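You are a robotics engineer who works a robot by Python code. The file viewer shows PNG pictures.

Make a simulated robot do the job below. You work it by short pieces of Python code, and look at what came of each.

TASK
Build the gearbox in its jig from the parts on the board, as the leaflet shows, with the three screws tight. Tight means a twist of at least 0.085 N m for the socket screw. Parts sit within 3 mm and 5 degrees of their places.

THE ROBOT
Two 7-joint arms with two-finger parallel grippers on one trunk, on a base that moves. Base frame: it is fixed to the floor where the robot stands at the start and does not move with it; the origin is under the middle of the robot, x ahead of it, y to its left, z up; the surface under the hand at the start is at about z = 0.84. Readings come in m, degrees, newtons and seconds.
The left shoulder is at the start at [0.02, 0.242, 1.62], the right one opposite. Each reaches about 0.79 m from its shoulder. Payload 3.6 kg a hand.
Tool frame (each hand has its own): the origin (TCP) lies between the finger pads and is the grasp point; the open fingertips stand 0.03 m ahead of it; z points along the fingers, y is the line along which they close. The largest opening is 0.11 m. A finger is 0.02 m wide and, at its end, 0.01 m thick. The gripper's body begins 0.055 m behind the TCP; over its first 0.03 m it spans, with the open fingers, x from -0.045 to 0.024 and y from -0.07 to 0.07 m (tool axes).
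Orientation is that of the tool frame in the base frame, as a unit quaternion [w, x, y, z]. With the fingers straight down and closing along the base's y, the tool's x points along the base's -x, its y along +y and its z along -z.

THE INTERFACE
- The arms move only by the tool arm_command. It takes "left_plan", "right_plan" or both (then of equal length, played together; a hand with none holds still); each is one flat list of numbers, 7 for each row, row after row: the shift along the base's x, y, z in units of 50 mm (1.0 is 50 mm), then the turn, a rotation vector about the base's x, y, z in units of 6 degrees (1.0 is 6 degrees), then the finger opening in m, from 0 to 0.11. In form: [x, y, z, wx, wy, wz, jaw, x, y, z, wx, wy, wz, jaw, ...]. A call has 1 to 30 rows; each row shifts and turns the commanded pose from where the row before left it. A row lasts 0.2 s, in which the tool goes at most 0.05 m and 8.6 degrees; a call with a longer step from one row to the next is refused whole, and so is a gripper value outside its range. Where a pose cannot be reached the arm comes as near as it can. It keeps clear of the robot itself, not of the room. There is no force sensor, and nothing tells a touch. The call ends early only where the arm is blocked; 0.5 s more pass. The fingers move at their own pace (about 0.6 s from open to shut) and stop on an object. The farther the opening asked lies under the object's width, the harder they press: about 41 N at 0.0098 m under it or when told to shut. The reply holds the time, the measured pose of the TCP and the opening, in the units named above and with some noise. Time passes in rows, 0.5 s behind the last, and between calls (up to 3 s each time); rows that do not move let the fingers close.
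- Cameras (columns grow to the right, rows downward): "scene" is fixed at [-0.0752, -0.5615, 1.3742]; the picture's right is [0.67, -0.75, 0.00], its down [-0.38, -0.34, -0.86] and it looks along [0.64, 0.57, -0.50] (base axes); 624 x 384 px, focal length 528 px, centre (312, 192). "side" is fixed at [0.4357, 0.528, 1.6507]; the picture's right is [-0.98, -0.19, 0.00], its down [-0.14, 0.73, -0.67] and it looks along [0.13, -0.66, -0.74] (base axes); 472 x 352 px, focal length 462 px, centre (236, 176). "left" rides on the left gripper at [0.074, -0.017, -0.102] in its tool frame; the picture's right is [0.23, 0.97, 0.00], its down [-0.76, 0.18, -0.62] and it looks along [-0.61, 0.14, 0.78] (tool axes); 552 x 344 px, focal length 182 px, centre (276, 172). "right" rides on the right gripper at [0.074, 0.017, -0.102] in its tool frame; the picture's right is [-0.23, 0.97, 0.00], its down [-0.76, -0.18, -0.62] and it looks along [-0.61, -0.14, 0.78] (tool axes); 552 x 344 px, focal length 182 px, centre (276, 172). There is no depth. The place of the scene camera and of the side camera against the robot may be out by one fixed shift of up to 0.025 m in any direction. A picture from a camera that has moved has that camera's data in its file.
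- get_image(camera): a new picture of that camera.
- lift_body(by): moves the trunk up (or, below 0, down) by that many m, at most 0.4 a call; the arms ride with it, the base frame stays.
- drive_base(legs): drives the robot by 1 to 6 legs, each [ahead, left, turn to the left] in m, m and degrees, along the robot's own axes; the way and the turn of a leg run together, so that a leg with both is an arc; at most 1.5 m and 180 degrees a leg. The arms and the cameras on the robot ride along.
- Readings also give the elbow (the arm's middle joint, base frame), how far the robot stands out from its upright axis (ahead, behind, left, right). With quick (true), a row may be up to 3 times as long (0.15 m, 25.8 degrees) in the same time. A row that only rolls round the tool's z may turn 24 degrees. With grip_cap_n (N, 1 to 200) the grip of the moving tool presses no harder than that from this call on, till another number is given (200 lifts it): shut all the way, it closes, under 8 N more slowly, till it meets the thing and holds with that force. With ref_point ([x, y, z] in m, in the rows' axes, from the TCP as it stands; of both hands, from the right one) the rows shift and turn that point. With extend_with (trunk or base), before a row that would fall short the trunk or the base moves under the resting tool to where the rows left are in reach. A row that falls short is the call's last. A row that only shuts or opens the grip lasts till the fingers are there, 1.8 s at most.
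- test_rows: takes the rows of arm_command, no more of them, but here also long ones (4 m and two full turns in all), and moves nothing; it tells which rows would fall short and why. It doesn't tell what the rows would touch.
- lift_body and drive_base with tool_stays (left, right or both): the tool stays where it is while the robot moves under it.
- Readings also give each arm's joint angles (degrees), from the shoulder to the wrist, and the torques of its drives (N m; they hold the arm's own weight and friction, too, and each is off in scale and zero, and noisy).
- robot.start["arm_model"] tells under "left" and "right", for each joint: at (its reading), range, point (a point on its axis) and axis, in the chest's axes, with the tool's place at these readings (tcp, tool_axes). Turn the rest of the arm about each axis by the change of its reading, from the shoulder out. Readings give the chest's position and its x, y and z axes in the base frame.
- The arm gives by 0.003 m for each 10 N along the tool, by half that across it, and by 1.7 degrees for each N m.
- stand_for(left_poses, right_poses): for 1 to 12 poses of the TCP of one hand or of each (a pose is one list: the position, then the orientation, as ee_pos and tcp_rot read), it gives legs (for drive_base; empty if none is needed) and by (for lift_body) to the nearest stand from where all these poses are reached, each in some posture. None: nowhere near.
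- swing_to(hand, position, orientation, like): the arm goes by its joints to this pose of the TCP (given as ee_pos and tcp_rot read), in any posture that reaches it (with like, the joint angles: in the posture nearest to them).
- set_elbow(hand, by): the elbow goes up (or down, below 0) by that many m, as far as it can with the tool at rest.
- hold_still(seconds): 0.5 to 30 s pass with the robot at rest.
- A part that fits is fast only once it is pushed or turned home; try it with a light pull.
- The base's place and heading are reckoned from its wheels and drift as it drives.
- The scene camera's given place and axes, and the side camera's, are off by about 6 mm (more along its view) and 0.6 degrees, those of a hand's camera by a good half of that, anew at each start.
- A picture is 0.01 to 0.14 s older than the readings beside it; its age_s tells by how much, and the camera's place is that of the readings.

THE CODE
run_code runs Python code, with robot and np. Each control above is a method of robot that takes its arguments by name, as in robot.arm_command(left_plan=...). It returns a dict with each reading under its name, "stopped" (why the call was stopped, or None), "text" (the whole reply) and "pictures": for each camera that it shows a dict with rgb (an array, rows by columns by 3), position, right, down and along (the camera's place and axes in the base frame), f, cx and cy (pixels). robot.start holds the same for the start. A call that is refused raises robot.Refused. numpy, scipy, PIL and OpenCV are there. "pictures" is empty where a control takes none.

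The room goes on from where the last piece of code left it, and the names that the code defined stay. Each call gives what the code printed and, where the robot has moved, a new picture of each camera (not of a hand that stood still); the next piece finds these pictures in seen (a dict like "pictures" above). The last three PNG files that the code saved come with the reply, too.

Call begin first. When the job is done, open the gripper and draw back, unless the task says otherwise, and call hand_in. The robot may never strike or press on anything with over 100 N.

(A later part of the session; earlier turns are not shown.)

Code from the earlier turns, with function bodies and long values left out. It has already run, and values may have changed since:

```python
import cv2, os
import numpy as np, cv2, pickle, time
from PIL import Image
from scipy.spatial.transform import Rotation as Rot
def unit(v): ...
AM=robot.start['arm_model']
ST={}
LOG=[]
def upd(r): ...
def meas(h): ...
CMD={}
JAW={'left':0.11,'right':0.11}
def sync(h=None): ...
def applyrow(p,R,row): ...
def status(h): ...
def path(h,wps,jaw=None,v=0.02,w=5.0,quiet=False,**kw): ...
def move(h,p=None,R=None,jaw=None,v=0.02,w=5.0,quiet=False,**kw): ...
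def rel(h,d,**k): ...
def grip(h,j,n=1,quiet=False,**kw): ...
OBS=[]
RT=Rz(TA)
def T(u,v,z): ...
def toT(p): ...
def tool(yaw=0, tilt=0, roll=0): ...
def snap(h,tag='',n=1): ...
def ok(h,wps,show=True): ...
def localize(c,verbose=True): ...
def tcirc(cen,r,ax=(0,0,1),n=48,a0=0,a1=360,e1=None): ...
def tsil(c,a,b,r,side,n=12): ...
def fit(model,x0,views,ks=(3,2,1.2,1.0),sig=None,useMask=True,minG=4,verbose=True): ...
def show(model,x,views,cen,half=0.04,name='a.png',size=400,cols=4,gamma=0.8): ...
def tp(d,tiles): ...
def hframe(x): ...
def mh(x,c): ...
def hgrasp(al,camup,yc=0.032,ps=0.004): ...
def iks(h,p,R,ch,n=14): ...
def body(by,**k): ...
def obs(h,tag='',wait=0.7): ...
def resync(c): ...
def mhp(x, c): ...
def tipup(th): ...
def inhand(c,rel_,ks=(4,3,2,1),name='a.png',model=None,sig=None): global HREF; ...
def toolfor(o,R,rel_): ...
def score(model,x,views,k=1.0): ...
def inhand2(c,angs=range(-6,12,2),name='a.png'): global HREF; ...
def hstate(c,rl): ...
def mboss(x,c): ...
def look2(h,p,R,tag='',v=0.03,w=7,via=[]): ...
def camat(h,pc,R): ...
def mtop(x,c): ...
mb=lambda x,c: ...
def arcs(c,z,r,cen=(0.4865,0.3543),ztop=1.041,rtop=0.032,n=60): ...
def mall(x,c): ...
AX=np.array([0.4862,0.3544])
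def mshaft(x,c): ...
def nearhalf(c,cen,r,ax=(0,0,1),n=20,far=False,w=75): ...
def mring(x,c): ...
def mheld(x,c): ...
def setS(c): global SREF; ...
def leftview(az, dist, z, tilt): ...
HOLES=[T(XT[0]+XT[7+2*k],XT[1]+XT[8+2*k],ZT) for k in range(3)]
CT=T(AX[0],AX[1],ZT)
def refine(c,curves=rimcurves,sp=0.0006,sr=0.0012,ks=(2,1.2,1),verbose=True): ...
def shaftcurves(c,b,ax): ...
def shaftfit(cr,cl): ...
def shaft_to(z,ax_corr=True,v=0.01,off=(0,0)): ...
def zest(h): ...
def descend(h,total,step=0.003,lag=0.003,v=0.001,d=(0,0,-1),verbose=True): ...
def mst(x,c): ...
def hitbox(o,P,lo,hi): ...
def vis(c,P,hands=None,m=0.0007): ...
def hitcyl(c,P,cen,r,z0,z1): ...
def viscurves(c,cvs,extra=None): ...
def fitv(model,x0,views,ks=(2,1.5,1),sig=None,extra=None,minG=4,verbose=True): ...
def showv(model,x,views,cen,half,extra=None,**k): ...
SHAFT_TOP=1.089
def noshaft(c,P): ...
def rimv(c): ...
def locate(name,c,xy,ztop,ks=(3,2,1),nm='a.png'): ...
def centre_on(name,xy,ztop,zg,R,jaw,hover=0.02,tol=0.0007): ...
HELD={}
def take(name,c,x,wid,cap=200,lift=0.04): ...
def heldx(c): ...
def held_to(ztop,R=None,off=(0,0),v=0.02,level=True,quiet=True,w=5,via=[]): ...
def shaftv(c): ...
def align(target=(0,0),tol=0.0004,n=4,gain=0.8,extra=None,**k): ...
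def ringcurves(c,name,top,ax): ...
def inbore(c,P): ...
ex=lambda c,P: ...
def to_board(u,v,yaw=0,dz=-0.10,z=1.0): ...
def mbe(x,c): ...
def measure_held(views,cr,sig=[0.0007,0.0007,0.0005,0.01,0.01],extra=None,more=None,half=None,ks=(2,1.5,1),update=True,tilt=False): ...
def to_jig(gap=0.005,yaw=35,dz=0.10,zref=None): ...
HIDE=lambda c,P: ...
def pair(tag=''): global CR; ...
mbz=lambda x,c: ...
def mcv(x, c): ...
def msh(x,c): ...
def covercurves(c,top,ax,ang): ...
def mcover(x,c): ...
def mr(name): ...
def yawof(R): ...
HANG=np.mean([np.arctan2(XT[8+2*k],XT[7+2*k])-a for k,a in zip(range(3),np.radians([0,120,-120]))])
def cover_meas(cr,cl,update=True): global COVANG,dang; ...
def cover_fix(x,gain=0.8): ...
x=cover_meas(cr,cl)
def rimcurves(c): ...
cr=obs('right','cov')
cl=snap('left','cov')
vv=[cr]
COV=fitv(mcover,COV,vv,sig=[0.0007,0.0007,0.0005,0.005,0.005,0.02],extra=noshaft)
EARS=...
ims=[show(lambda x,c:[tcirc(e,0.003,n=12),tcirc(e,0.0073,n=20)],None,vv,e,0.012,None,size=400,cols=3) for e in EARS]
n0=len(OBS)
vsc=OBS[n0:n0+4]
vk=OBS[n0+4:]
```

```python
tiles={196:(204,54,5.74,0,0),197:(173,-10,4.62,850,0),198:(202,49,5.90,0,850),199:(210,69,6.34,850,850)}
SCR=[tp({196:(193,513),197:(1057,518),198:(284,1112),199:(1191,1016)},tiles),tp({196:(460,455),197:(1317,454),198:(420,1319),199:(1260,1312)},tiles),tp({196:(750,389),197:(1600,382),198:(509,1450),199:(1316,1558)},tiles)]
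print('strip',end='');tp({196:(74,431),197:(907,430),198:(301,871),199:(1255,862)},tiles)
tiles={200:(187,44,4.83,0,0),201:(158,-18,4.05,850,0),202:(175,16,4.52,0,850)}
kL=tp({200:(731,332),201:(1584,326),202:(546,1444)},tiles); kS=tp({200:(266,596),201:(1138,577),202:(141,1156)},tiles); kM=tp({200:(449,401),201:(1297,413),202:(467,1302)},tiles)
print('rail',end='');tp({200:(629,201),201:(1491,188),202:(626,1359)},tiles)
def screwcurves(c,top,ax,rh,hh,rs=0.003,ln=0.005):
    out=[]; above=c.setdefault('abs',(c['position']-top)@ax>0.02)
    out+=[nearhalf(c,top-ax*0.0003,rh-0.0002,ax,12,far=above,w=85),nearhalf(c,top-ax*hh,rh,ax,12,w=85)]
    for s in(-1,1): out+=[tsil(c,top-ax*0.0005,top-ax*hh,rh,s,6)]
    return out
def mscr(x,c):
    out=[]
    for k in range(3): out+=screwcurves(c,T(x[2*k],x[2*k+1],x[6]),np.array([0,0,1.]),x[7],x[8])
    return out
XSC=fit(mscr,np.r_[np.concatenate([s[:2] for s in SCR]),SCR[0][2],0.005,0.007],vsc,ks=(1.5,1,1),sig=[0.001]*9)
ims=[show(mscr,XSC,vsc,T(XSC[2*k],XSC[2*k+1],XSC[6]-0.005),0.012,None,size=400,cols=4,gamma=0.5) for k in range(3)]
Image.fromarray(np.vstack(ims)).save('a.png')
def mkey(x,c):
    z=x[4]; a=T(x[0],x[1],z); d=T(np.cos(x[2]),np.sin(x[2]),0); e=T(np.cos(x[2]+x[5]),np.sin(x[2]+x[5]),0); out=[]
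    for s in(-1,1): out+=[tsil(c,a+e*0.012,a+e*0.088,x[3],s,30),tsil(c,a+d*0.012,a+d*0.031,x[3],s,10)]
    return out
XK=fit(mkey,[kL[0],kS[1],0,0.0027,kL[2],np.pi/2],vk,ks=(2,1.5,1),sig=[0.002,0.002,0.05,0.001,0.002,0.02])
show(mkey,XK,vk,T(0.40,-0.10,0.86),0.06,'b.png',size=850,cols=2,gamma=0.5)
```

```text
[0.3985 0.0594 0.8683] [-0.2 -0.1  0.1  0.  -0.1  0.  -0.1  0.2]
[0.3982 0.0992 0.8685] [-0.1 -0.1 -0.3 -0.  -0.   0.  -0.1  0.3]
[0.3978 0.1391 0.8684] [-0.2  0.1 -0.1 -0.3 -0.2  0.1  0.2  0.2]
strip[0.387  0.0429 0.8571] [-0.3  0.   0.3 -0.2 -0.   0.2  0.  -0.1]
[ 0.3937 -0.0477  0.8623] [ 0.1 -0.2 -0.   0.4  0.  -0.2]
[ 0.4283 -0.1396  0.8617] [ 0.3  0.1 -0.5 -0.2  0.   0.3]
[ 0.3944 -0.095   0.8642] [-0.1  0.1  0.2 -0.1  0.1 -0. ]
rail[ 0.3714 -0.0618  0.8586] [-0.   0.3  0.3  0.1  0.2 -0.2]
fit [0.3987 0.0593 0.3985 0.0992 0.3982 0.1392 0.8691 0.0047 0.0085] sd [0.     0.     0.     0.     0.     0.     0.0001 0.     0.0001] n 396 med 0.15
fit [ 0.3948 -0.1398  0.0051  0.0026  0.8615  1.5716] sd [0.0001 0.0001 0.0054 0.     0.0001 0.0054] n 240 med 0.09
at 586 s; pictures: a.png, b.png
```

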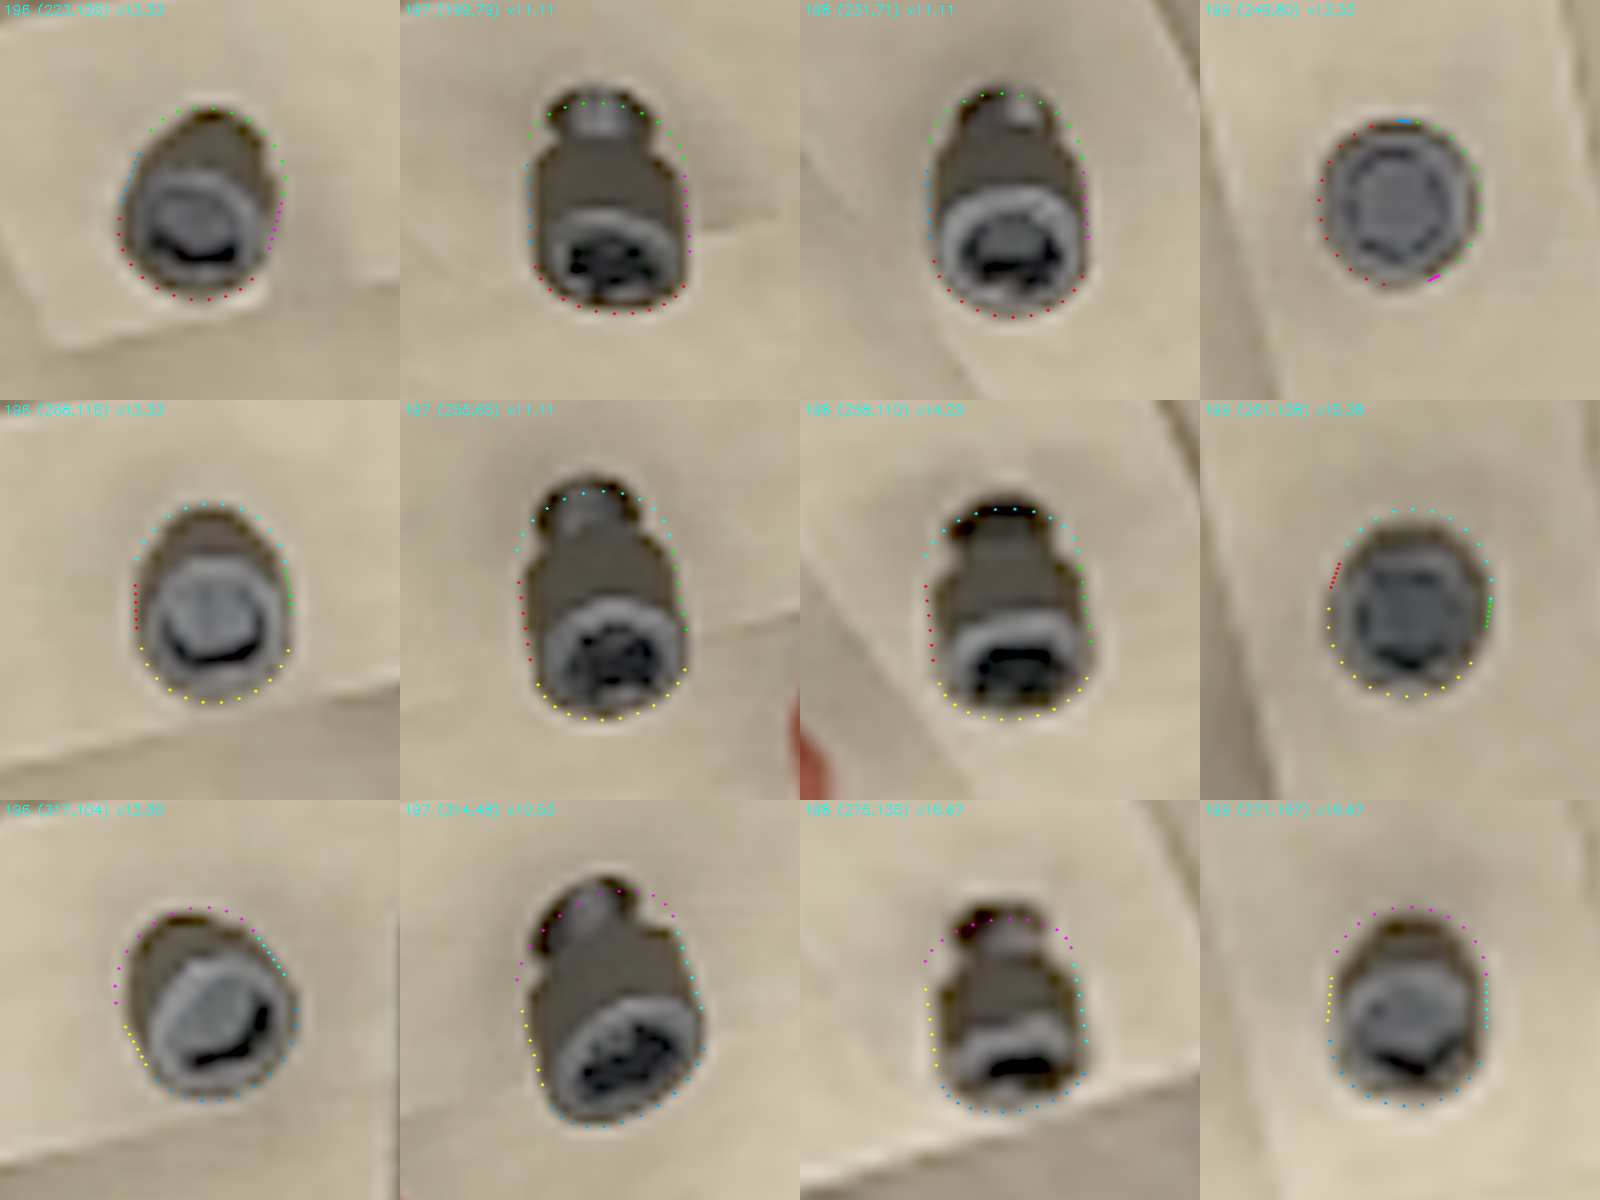

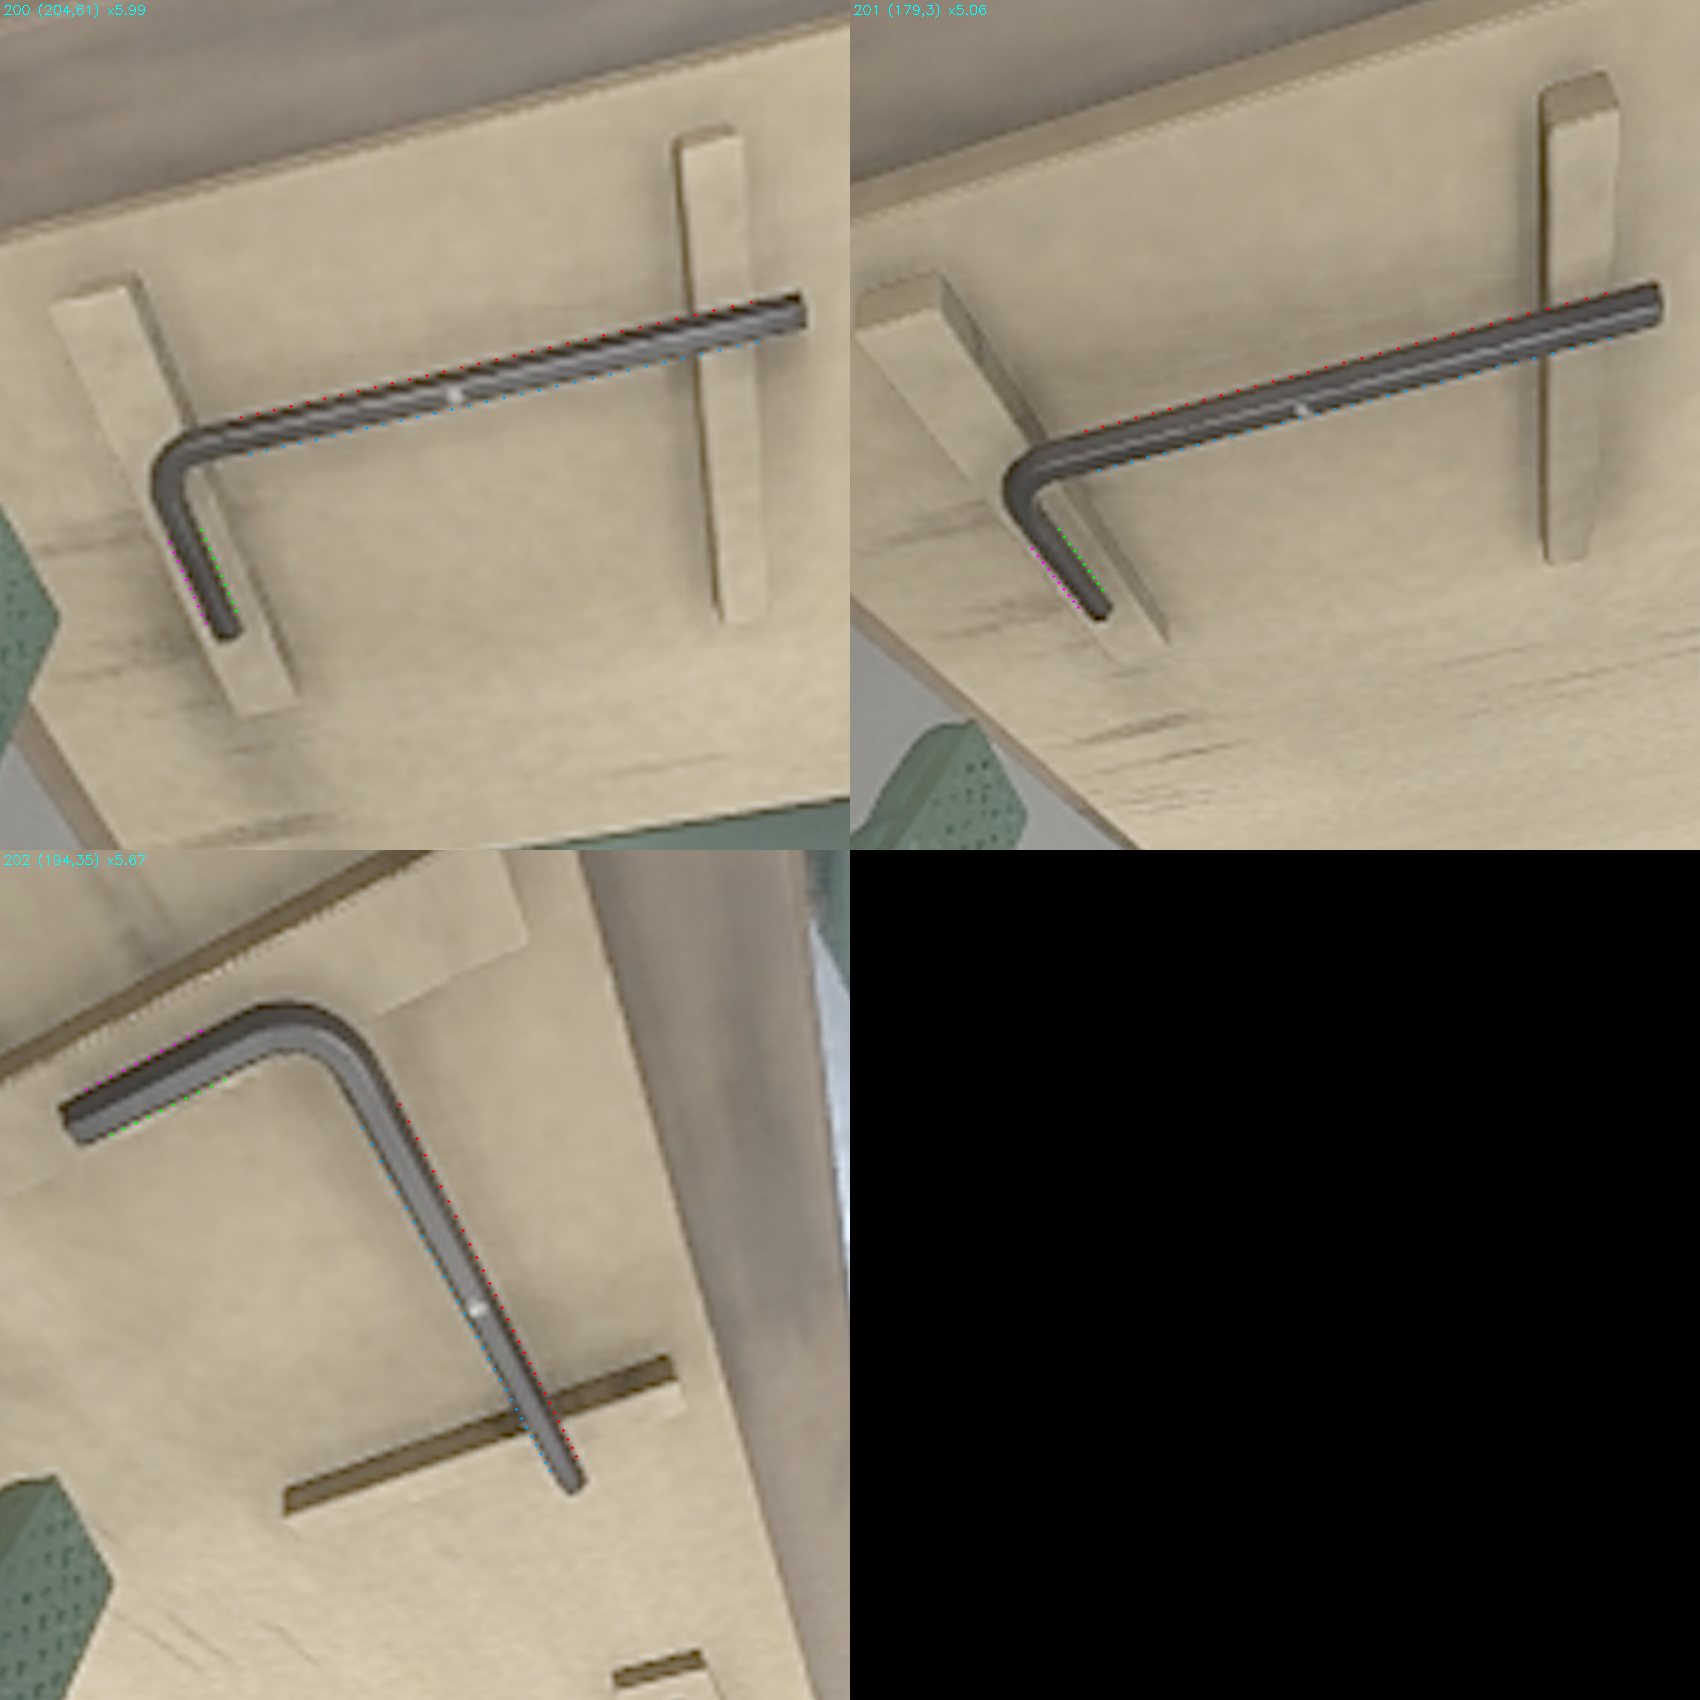

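```python
print(sorted(os.listdir('pics'))[:10])
ims=[OBS[i]['rgb'] for i in range(4)]
im=np.vstack([np.hstack(ims[:2]),np.hstack(ims[2:])])
Image.fromarray(im).resize((im.shape[1]*3//2,im.shape[0]*3//2),Image.BICUBIC).save('a.png')
c=OBS[-1]; Image.fromarray(c['rgb']).resize((552*3,344*3),Image.BICUBIC).save('b.png')
print(robot.start.keys())
```

```text
['000_left.json', '000_left.png', '000_right.json', '000_right.png', '000_scene.json', '000_scene.png', '000_side.json', '000_side.png', '001_left.json', '001_left.png']
dict_keys(['stopped', 'text', 'time', 'left_ee_pos', 'left_tcp_rot', 'left_grip_width', 'left_joint angles', 'left_joint torques', 'left_elbow', 'right_ee_pos', 'right_tcp_rot', 'right_grip_width', 'right_joint angles', 'right_joint torques', 'right_elbow', 'trunk travel left (down, up)', 'robot x, y, heading', 'stands out', 'chest position', 'chest axes', 'pictures', 'arm_model'])
at 586 s; pictures: a.png, b.png
```

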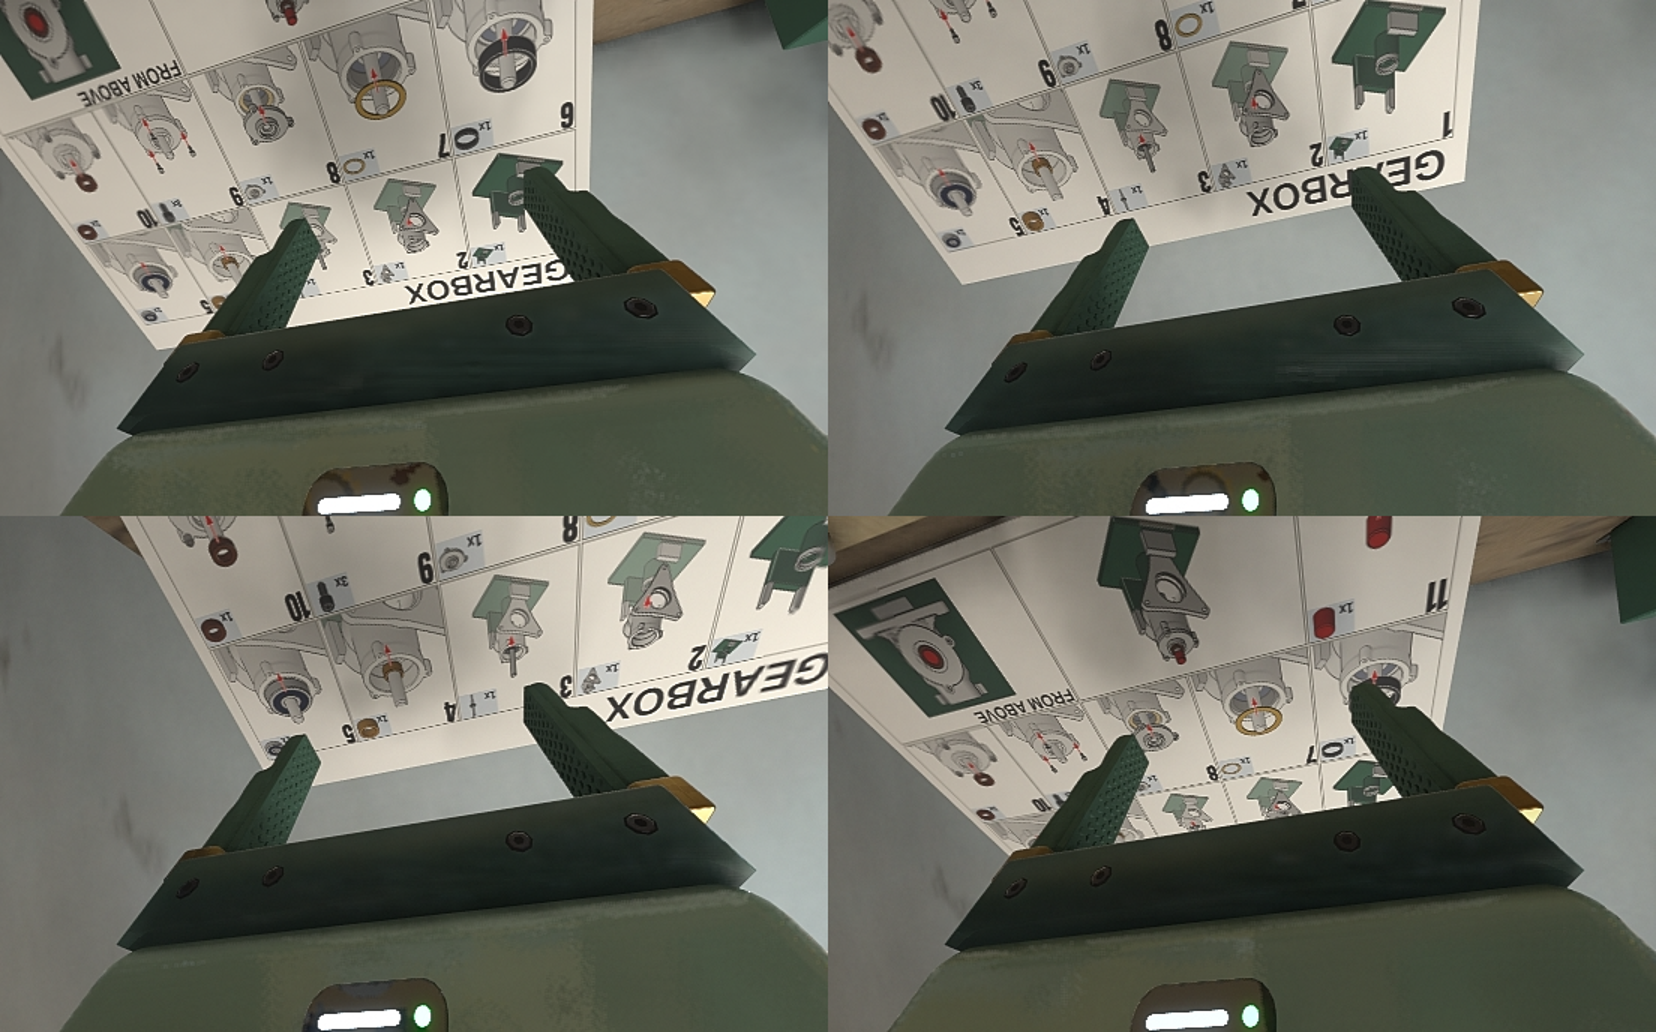

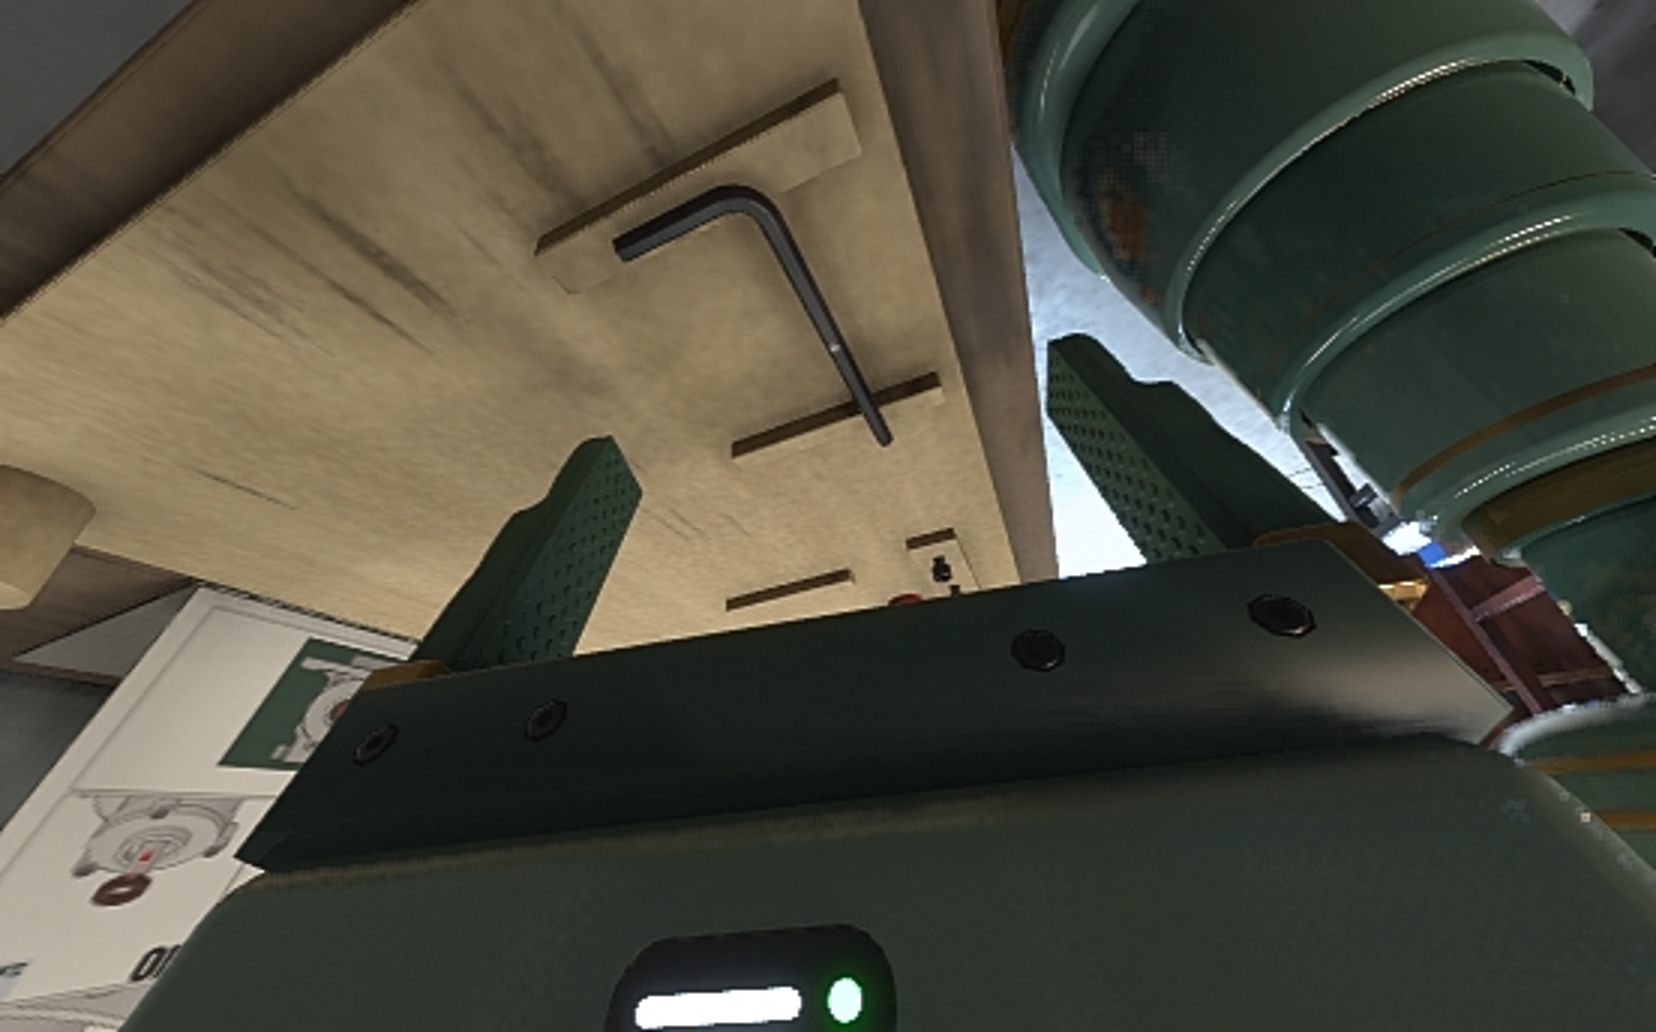

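```python
resync(OBS[-1])
path('right',[(T(0.41,-0.08,0.95),tool(70,10)),(T(0.40,0.0,0.95),tool(30,0)),(T(0.3987,0.0593,0.92),tool(0,0))],jaw=0.03,v=0.025,w=6)
c=obs('right','screw'); resync(c)
Z=np.array([0,0,1.])
def mscrew1(x,c,rh=0.0048,hh=0.006):
    top=T(*x[:3]); ax=unit(T(x[3],x[4],1)); return screwcurves(c,top,ax,rh,hh)
x=fitv(mscrew1,[0.3987,0.0593,0.869,0,0],[c],sig=[0.002,0.002,0.0002,1e-4,1e-4])
showv(mscrew1,x,[c],T(*x[:3]),0.02,size=900)
show(None,x,[c],T(*x[:3]),0.02,size=900,name='b.png',gamma=0.6);
```

```text
right t 589.8 p [ 0.3943 -0.0816  0.9216] err mm [-0.8 -1.6  1.6] deg [0.04 0.23 0.2 ] w 0.0301 q [-67.0, 144.9, 1.0, 116.7, 57.9, -18.3, 119.2]
loc right n 130 med 0.32 d [ 0.4 -0.3  0.1] [-0.03 -0.06 -0.03] tcpT [0.3993 0.0577 0.9232] vs cmd(T) mm [ 0.6 -1.6  3.2] deg [-0.04  0.17  0.26]
fit [ 0.3987  0.0592  0.869   0.     -0.    ] sd [0.12 0.06 0.2  0.1  0.1 ] n 36 med 0.10
at 591 s; pictures: scene, right, side, a.png, b.png
```

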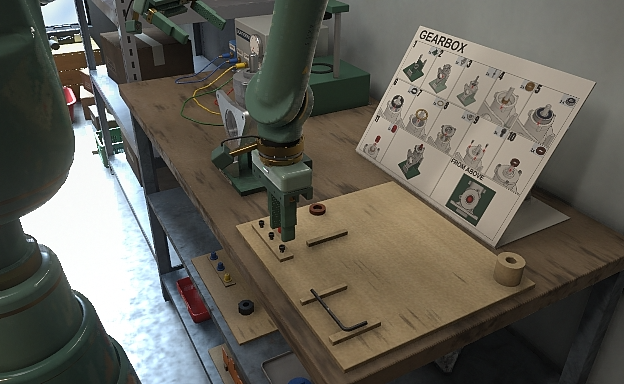

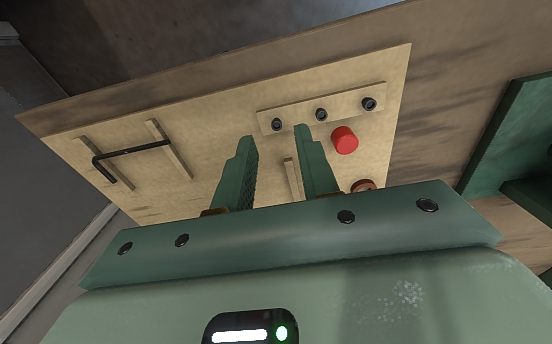

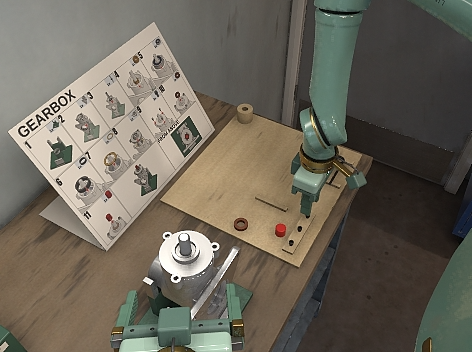

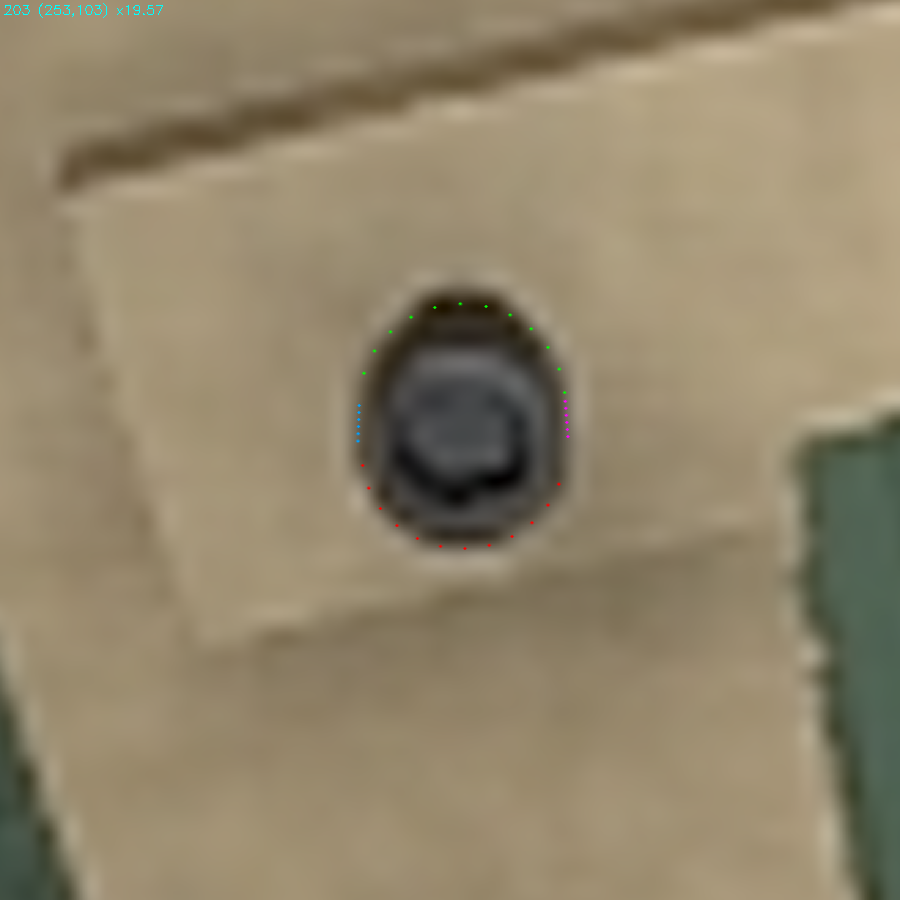

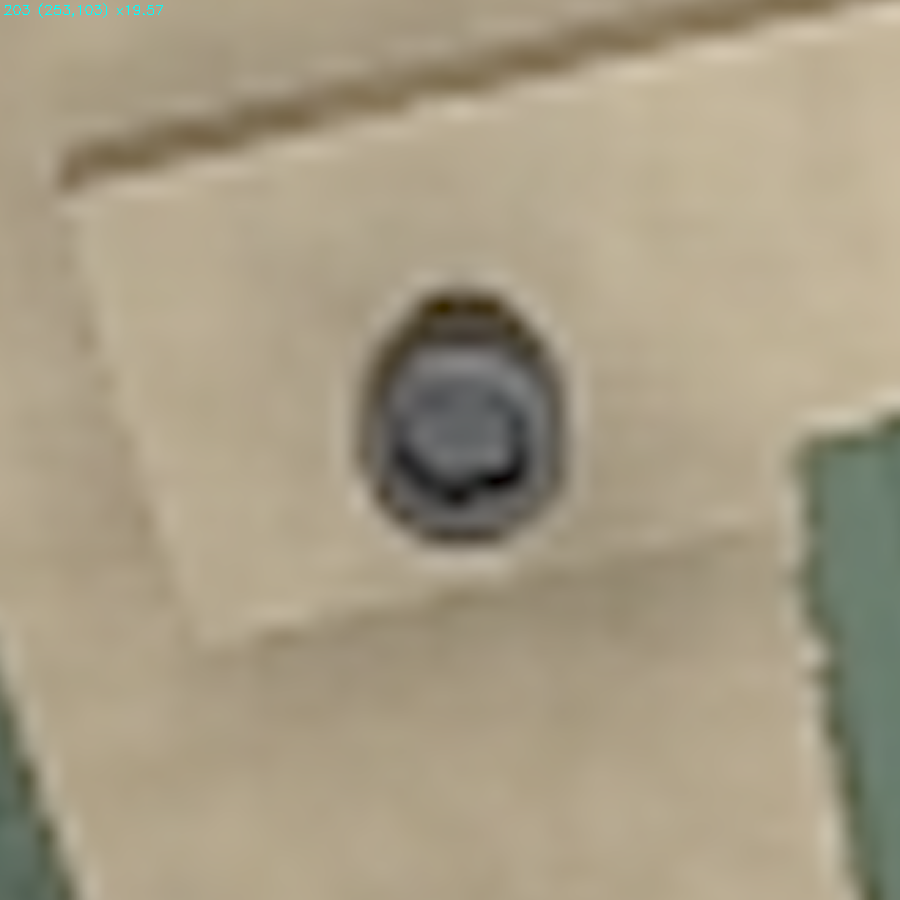

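```python
def screw_centre(xy,zg=0.8918,R=None,jaw=0.024,tol=0.0005):
    R=tool(0,0) if R is None else R
    move('right',T(xy[0],xy[1],zg),R,jaw=jaw,v=0.006,quiet=True)
    for it in range(4):
        c=obs('right','screw'); x=fitv(mscrew1,[xy[0],xy[1],0.869,0,0],[c],sig=[0.002,0.002,0.0001,1e-4,1e-4])
        e=np.r_[x[:2],zg]-toT(c['tcp'][0]); print('to go mm',(e*1000).round(1))
        if np.abs(e).max()<tol or it==3: break
        rel('right',RT@e*0.8,v=0.001,quiet=True)
    return c,x
c,x=screw_centre(x[:2])
showv(mscrew1,x,[c],T(*x[:3]),0.025,size=800);
```

```text
loc right n 135 med 0.35 d [ 0.5 -0.3  0.2] [-0.03 -0.05  0.01] tcpT [0.399  0.0582 0.9232] vs cmd(T) mm [ 0.3 -1.  31.4] deg [-0.05  0.25  0.24]
fit [0.3986 0.0593 0.869  0.     0.    ] sd [0.09 0.06 0.1  0.1  0.1 ] n 36 med 0.11
to go mm [ -0.4   1.1 -31.4]
loc right n 121 med 0.33 d [ 0.8 -0.5  0.5] [-0.04 -0.07  0.01] tcpT [0.3991 0.0572 0.9236] vs cmd(T) mm [ 0.7 -2.9 56.9] deg [-0.06  0.23  0.24]
fit [0.3987 0.0593 0.869  0.     0.    ] sd [0.09 0.06 0.1  0.1  0.1 ] n 36 med 0.12
to go mm [ -0.4   2.1 -31.8]
loc right n 129 med 0.37 d [ 0.2 -0.2  0.4] [-0.02 -0.08  0.05] tcpT [0.3978 0.0571 0.9188] vs cmd(T) mm [-0.2 -4.6 77.5] deg [-0.06  0.25  0.23]
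fit [ 0.3986  0.0592  0.869   0.     -0.    ] sd [0.1  0.05 0.1  0.1  0.1 ] n 36 med 0.09
to go mm [  0.8   2.1 -27. ]
loc right n 118 med 0.31 d [ 0.6 -0.3  0.1] [-0.02 -0.06 -0.01] tcpT [0.397  0.0564 0.9179] vs cmd(T) mm [-1.7 -7.  98.2] deg [0.16 0.69 0.23]
fit [ 0.3986  0.0592  0.869   0.     -0.    ] sd [0.1  0.06 0.1  0.1  0.1 ] n 36 med 0.11
to go mm [  1.6   2.8 -26.1]
at 599 s; pictures: scene, right, side, a.png
```

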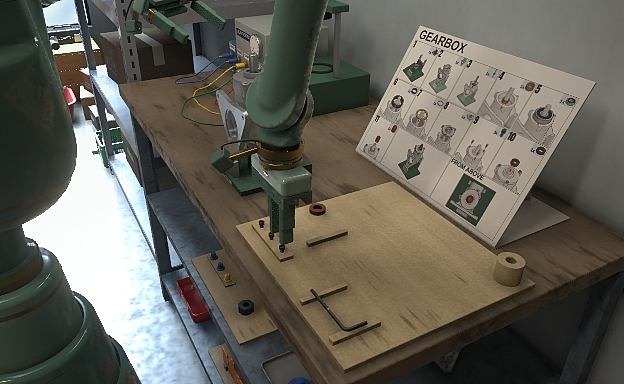

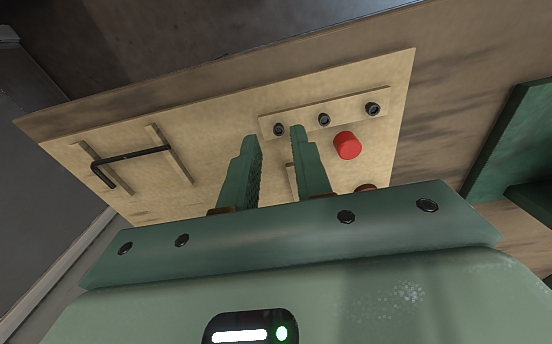

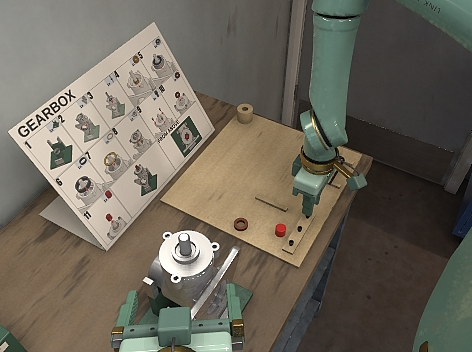

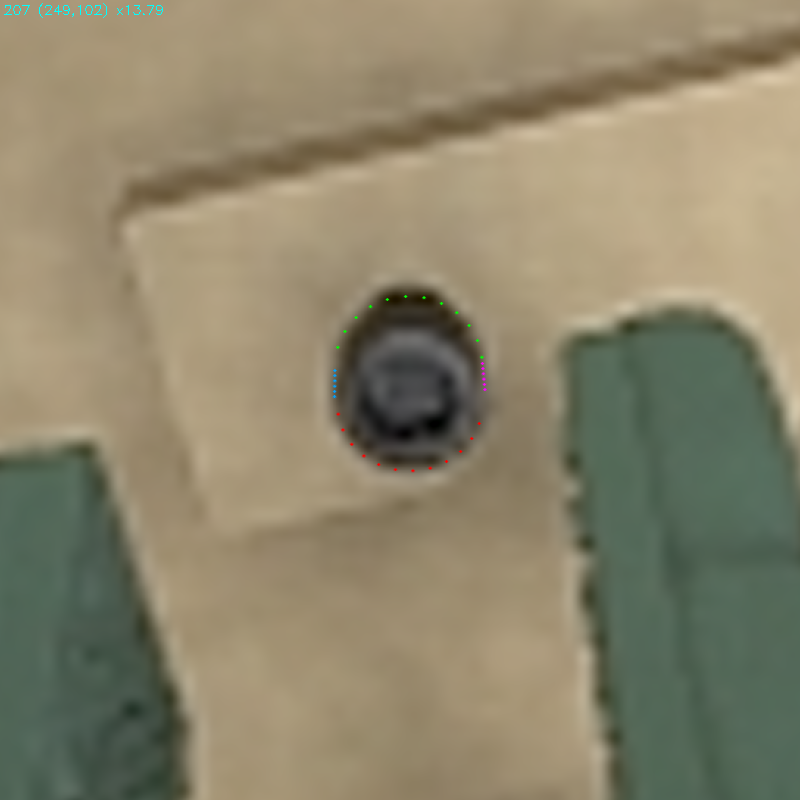

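```python
for h,cm,st in LOG[-8:]:
    print(h,toT(cm[0]).round(4),toT(np.array(st['right_ee_pos'])).round(4),st['right_joint angles'],st['right_joint torques'],st['right_elbow'],st['chest position'],st['stopped'])
print(AM['right']['range'])
r=robot.test_rows(right_plan=[0,0,-0.12,0,0,0,0.024]*5); print(r['text'])
r=upd(robot.hold_still(seconds=0.5)); print(r['text'])
```

```text
right [ 0.4   -0.1    0.905] [ 0.3993 -0.1022  0.9046] [47.8, 89.7, -93.3, 105.1, 86.4, -51.0, 56.3] [4.65, 10.09, 5.28, 0.81, 0.04, -0.08, -0.01] [0.1475, -0.2797, 1.3068] [0.1074, 0.2744, 1.3324] None
right [ 0.41  -0.1    0.915] [ 0.4082 -0.1009  0.9139] [46.5, 94.4, -105.4, 116.0, 8.7, -37.0, 116.8] [3.2, 8.88, 3.62, 1.43, -0.31, -0.27, -0.01] [0.126, -0.2779, 1.3218] [0.1073, 0.2744, 1.3324] None
right [ 0.4  -0.1   0.91] [ 0.3986 -0.1006  0.9094] [-58.4, 117.4, -20.7, 97.5, 29.6, 23.5, 15.3] [6.36, 6.35, 1.2, -0.72, 0.1, 0.17, 0.05] [0.2588, -0.2475, 1.3701] [0.1075, 0.2744, 1.3323] None
right [0.3987 0.0593 0.92  ] [0.3985 0.0575 0.9216] [-67.0, 144.9, 1.0, 116.7, 57.9, -18.3, 119.2] [10.84, 2.54, 2.3, 0.11, -0.01, 0.08, -0.06] [0.3792, -0.1419, 1.3944] [0.1074, 0.2741, 1.3345] None
right [0.3987 0.0592 0.8918] [0.3986 0.0581 0.9228] [-67.1, 144.9, 1.2, 116.7, 58.0, -18.4, 119.1] [11.27, 1.84, 1.83, 0.6, -0.07, 0.06, -0.02] [0.3792, -0.1419, 1.3944] [0.1079, 0.2749, 1.3339] None
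right [0.3983 0.0601 0.8667] [0.398  0.057  0.9231] [-65.3, 144.8, 0.3, 117.8, 58.7, -18.3, 118.3] [10.64, 2.43, 1.75, 0.03, -0.07, -0.01, 0.04] [0.3778, -0.1435, 1.3948] [0.1068, 0.2746, 1.3285] None
right [0.398  0.0617 0.8413] [0.3975 0.057  0.9179] [-66.5, 146.3, -0.3, 117.3, 53.5, -17.0, 123.8] [11.01, 2.33, 1.47, 0.39, -0.03, 0.01, -0.02] [0.3801, -0.1408, 1.3911] [0.1096, 0.2756, 1.3291] None
right [0.3987 0.0634 0.8197] [0.3959 0.0562 0.9176] [-65.2, 146.5, -1.3, 118.0, 54.6, -15.9, 122.2] [10.94, 2.43, 1.42, 0.64, -0.05, -0.05, -0.01] [0.3801, -0.1408, 1.3911] [0.1103, 0.2738, 1.3231] None
[[-66.0, 170.0], [-23.0, 147.0], [-147.0, 147.0], [2.0, 144.0], [-164.0, 164.0], [-164.0, 164.0], [-172.0, 172.0]]
right hand would fall short: row 2, 3, 4, 5 (row 2: joint 1, 2 at its end (1 is at the shoulder); short by 0.006 m and 0.0 degrees; another posture of the arm reaches the last pose; with extend_with the robot looks for a place from which the rows are in reach)
time: 599.9
left_ee_pos: [0.543, 0.2946, 1.1296]
left_tcp_rot: [0.41, 0.521, 0.681, -0.313]
left_grip_width: 0.1097
left_joint angles: [53.1, 38.2, -59.0, 110.8, 93.9, -50.6, -7.0]
left_joint torques: [14.26, 0.29, 6.52, 2.84, 0.42, 0.86, -0.1]
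left_elbow: [0.3377, 0.6884, 1.1676]
right_ee_pos: [0.3916, -0.0818, 0.9176]
right_tcp_rot: [-0.006, 0.171, 0.985, 0.002]
right_grip_width: 0.0244
right_joint angles: [-65.2, 146.5, -1.2, 118.0, 54.7, -16.0, 122.2]
right_joint torques: [11.14, 2.9, 1.41, 0.44, -0.06, 0.02, -0.01]
right_elbow: [0.3801, -0.1408, 1.3911]
trunk travel left (down, up): [-0.437, 0.326]
robot x, y, heading: [0.0928, 0.2754, 0.3]
stands out: [0.525, 0.312, 0.488, 0.485]
chest position: [0.1104, 0.2738, 1.3231]
chest axes: [[0.9986, 0.0025, -0.0535], [-0.0025, 1.0, 0.0001], [0.0535, 0.0001, 0.9986]]
at 600 s; pictures: scene, side
```

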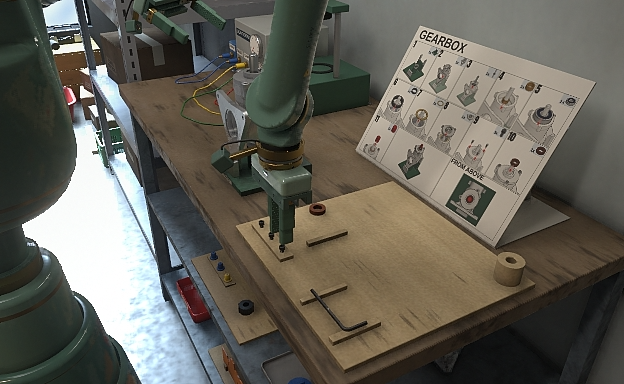

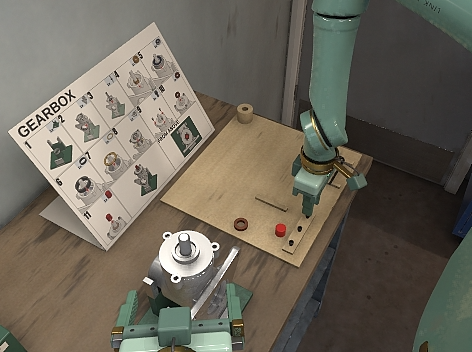

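```python
def play(h,rows,quiet=False,lim=0.008,**kw):
    r=None
    for i in range(0,len(rows),30):
        ch=rows[i:i+30]
        r=upd(robot.arm_command(**{h+'_plan':[float(x) for row in ch for x in row]},**kw))
        for row in ch: CMD[h]=applyrow(*CMD[h],row)
        JAW[h]=ch[-1][6]
        LOG.append((h,CMD[h],dict(ST)))
        first=r['text'].split('\n')[0]
        if not first.startswith('time'): print('REPLY:',r['text'].split('time:')[0][:400])
        p,R=meas(h); e=np.linalg.norm(p-CMD[h][0]); er=np.linalg.norm(Rot.from_matrix(R@CMD[h][1].T).as_rotvec(degrees=True))
        if r['stopped'] or e>lim or er>4:
            print('STOPPED/short',r['stopped']); print(r['text']); status(h); sync(h); raise RuntimeError('stopped: '+str(r['stopped']))
    if not quiet: status(h)
    return r
resync(OBS[-1])
for h,cm,st in LOG[::12]:
    if h=='right': print(toT(cm[0]).round(3),st['right_joint angles'],st['right_elbow'],st['chest position'][2])
print(ok('right',[(T(0.40,0.0,1.0),tool(0,0))]))
```

```text
[ 0.463 -0.045  1.36 ] [62.1, 41.8, -65.4, 106.7, 115.6, -125.2, 102.8] [0.2458, -0.433, 1.5119] 1.615
[0.46 0.12 1.  ] [46.9, 57.7, -74.4, 101.3, 87.6, -85.9, -10.3] [0.2585, -0.2157, 1.289] 1.4143
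[0.54 0.11 0.97] [65.9, 41.8, -103.5, 80.6, 79.1, -88.3, 160.3] [0.3411, -0.1528, 1.3008] 1.4169
[0.621 0.033 0.915] [78.9, 30.0, -111.6, 53.2, 103.4, -130.3, 8.2] [0.4126, -0.0984, 1.1602] 1.255
[0.48 0.25 1.12] [70.8, 36.3, -66.4, 83.4, 148.4, -139.5, -59.1] [0.3789, -0.1295, 1.2624] 1.3509
[0.498 0.355 1.005] [63.9, 8.8, -61.0, 44.8, 118.6, -127.1, -83.9] [0.407, 0.0126, 1.2148] 1.3506
[ 0.56 -0.1   1.06] [48.3, 91.2, -76.7, 117.2, 33.2, -73.5, 126.7] [0.1485, -0.2816, 1.3148] 1.3235
[0.486 0.354 1.25 ] [65.4, 28.0, -61.4, 103.7, 95.8, -119.4, 88.6] [0.3816, -0.0875, 1.343] 1.4519
[0.487 0.356 1.103] [48.3, 25.7, -63.3, 94.2, 69.5, -98.5, 72.5] [0.3366, -0.0767, 1.2663] 1.4529
[0.487 0.356 1.067] [45.6, 24.8, -64.2, 90.4, 64.4, -92.5, 68.9] [0.3325, -0.0733, 1.2551] 1.4525
[ 0.602 -0.149  0.879] [45.4, 58.4, -45.5, 44.1, 99.4, -87.9, 24.1] [0.2735, -0.2213, 1.1597] 1.2837
[0.485 0.353 1.111] [61.9, 20.5, -69.7, 80.1, 99.5, -114.5, 77.0] [0.387, -0.0491, 1.2972] 1.4326
[0.486 0.353 1.05 ] [56.3, 18.1, -70.0, 73.0, 89.9, -105.6, 68.5] [0.3725, -0.0382, 1.2667] 1.4326
[0.47 0.06 1.03] [48.5, 73.2, -60.5, 113.2, 104.3, -99.2, 70.4] [0.2175, -0.2599, 1.264] 1.336
[0.486 0.356 1.092] [60.7, 20.2, -70.8, 78.5, 96.9, -111.0, 74.0] [0.3835, -0.0478, 1.2871] 1.4327
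[0.486 0.355 1.126] [64.8, 21.1, -71.2, 80.8, 103.1, -115.6, 78.0] [0.3907, -0.0503, 1.3079] 1.4339
[0.487 0.355 1.053] [56.9, 18.1, -70.0, 73.0, 91.0, -106.4, 68.7] [0.3746, -0.0349, 1.27] 1.4341
[0.585 0.135 0.925] [50.6, 46.6, -64.7, 79.5, 80.3, -85.0, 76.2] [0.3109, -0.1723, 1.184] 1.3344
[0.47 0.06 1.03] [91.2, 74.5, -109.6, 113.5, 105.0, -83.9, 67.5] [0.2372, -0.2597, 1.3183] 1.332
[0.47 0.1  1.12] [66.4, 67.1, -83.0, 110.5, 103.8, -94.2, 92.3] [0.2532, -0.2434, 1.3736] 1.4332
[0.486 0.354 1.125] [65.4, 21.5, -73.0, 80.7, 102.8, -113.2, 77.5] [0.3932, -0.0537, 1.3132] 1.4329
[0.614 0.133 0.894] [55.2, 37.3, -61.0, 57.6, 90.7, -92.7, -1.8] [0.3464, -0.1367, 1.1606] 1.3121
[0.486 0.355 1.126] [64.6, 21.1, -71.0, 80.9, 103.0, -115.5, 78.0] [0.3884, -0.0512, 1.308] 1.4329
[0.486 0.355 1.085] [60.6, 19.7, -71.0, 76.9, 96.4, -110.0, 72.7] [0.3824, -0.0451, 1.285] 1.4329
[0.5  0.35 1.13] [68.2, 21.9, -74.7, 78.3, 104.4, -111.8, 139.9] [0.399, -0.0574, 1.3231] 1.4328
[0.398 0.06  0.867] [-65.3, 144.8, 0.3, 117.8, 58.7, -18.3, 118.3] [0.3778, -0.1435, 1.3948] 1.3285
True
at 600 s; pictures: scene, side
```

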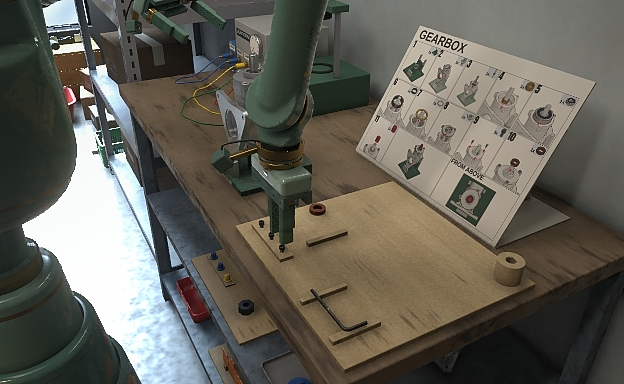

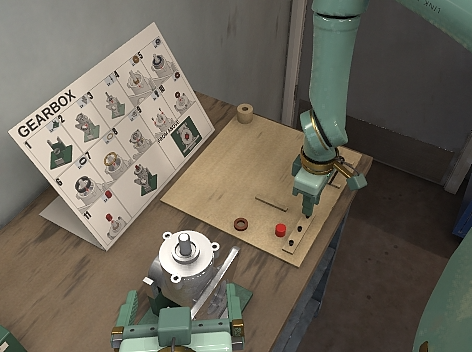

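```python
wp=[(T(0.40,0.045,0.95),tool(0,0)),(T(0.46,-0.05,1.02),tool(0,0))]
assert ok('right',wp); path('right',wp,v=0.02)
r=upd(robot.set_elbow(hand='right',by=-0.12)); print(r['text'])
print(toT(meas('right')[0]))
```

```text
right t 602.3 p [ 0.4141 -0.2038  1.0189] err mm [-1.4 -0.2 -1.1] deg [-0.23  0.04  0.09] w 0.0244 q [-32.3, 126.5, -15.4, 111.5, 119.6, -35.7, 46.3]
time: 603.7
left_ee_pos: [0.5431, 0.2948, 1.1295]
left_tcp_rot: [0.41, 0.521, 0.681, -0.313]
left_grip_width: 0.1097
left_joint angles: [52.9, 38.2, -59.1, 110.6, 93.9, -50.4, -7.3]
left_joint torques: [14.36, 0.04, 6.41, 3.13, 0.43, 0.86, -0.09]
left_elbow: [0.3375, 0.6884, 1.1659]
right_ee_pos: [0.4151, -0.2038, 1.0196]
right_tcp_rot: [-0.004, 0.172, 0.985, 0.0]
right_grip_width: 0.0244
right_joint angles: [-18.5, 93.5, -3.0, 110.7, 106.5, -78.1, 64.4]
right_joint torques: [5.97, 12.76, 6.68, 0.82, -0.05, 0.08, 0.05]
right_elbow: [0.1641, -0.2792, 1.331]
trunk travel left (down, up): [-0.437, 0.326]
robot x, y, heading: [0.0929, 0.2754, 0.3]
stands out: [0.525, 0.312, 0.488, 0.616]
chest position: [0.1081, 0.2745, 1.325]
chest axes: [[0.9986, 0.0025, -0.0527], [-0.0025, 1.0, 0.0], [0.0527, 0.0002, 0.9986]]
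[ 0.4597 -0.0503  1.0196]
at 604 s; pictures: scene, right, side
```

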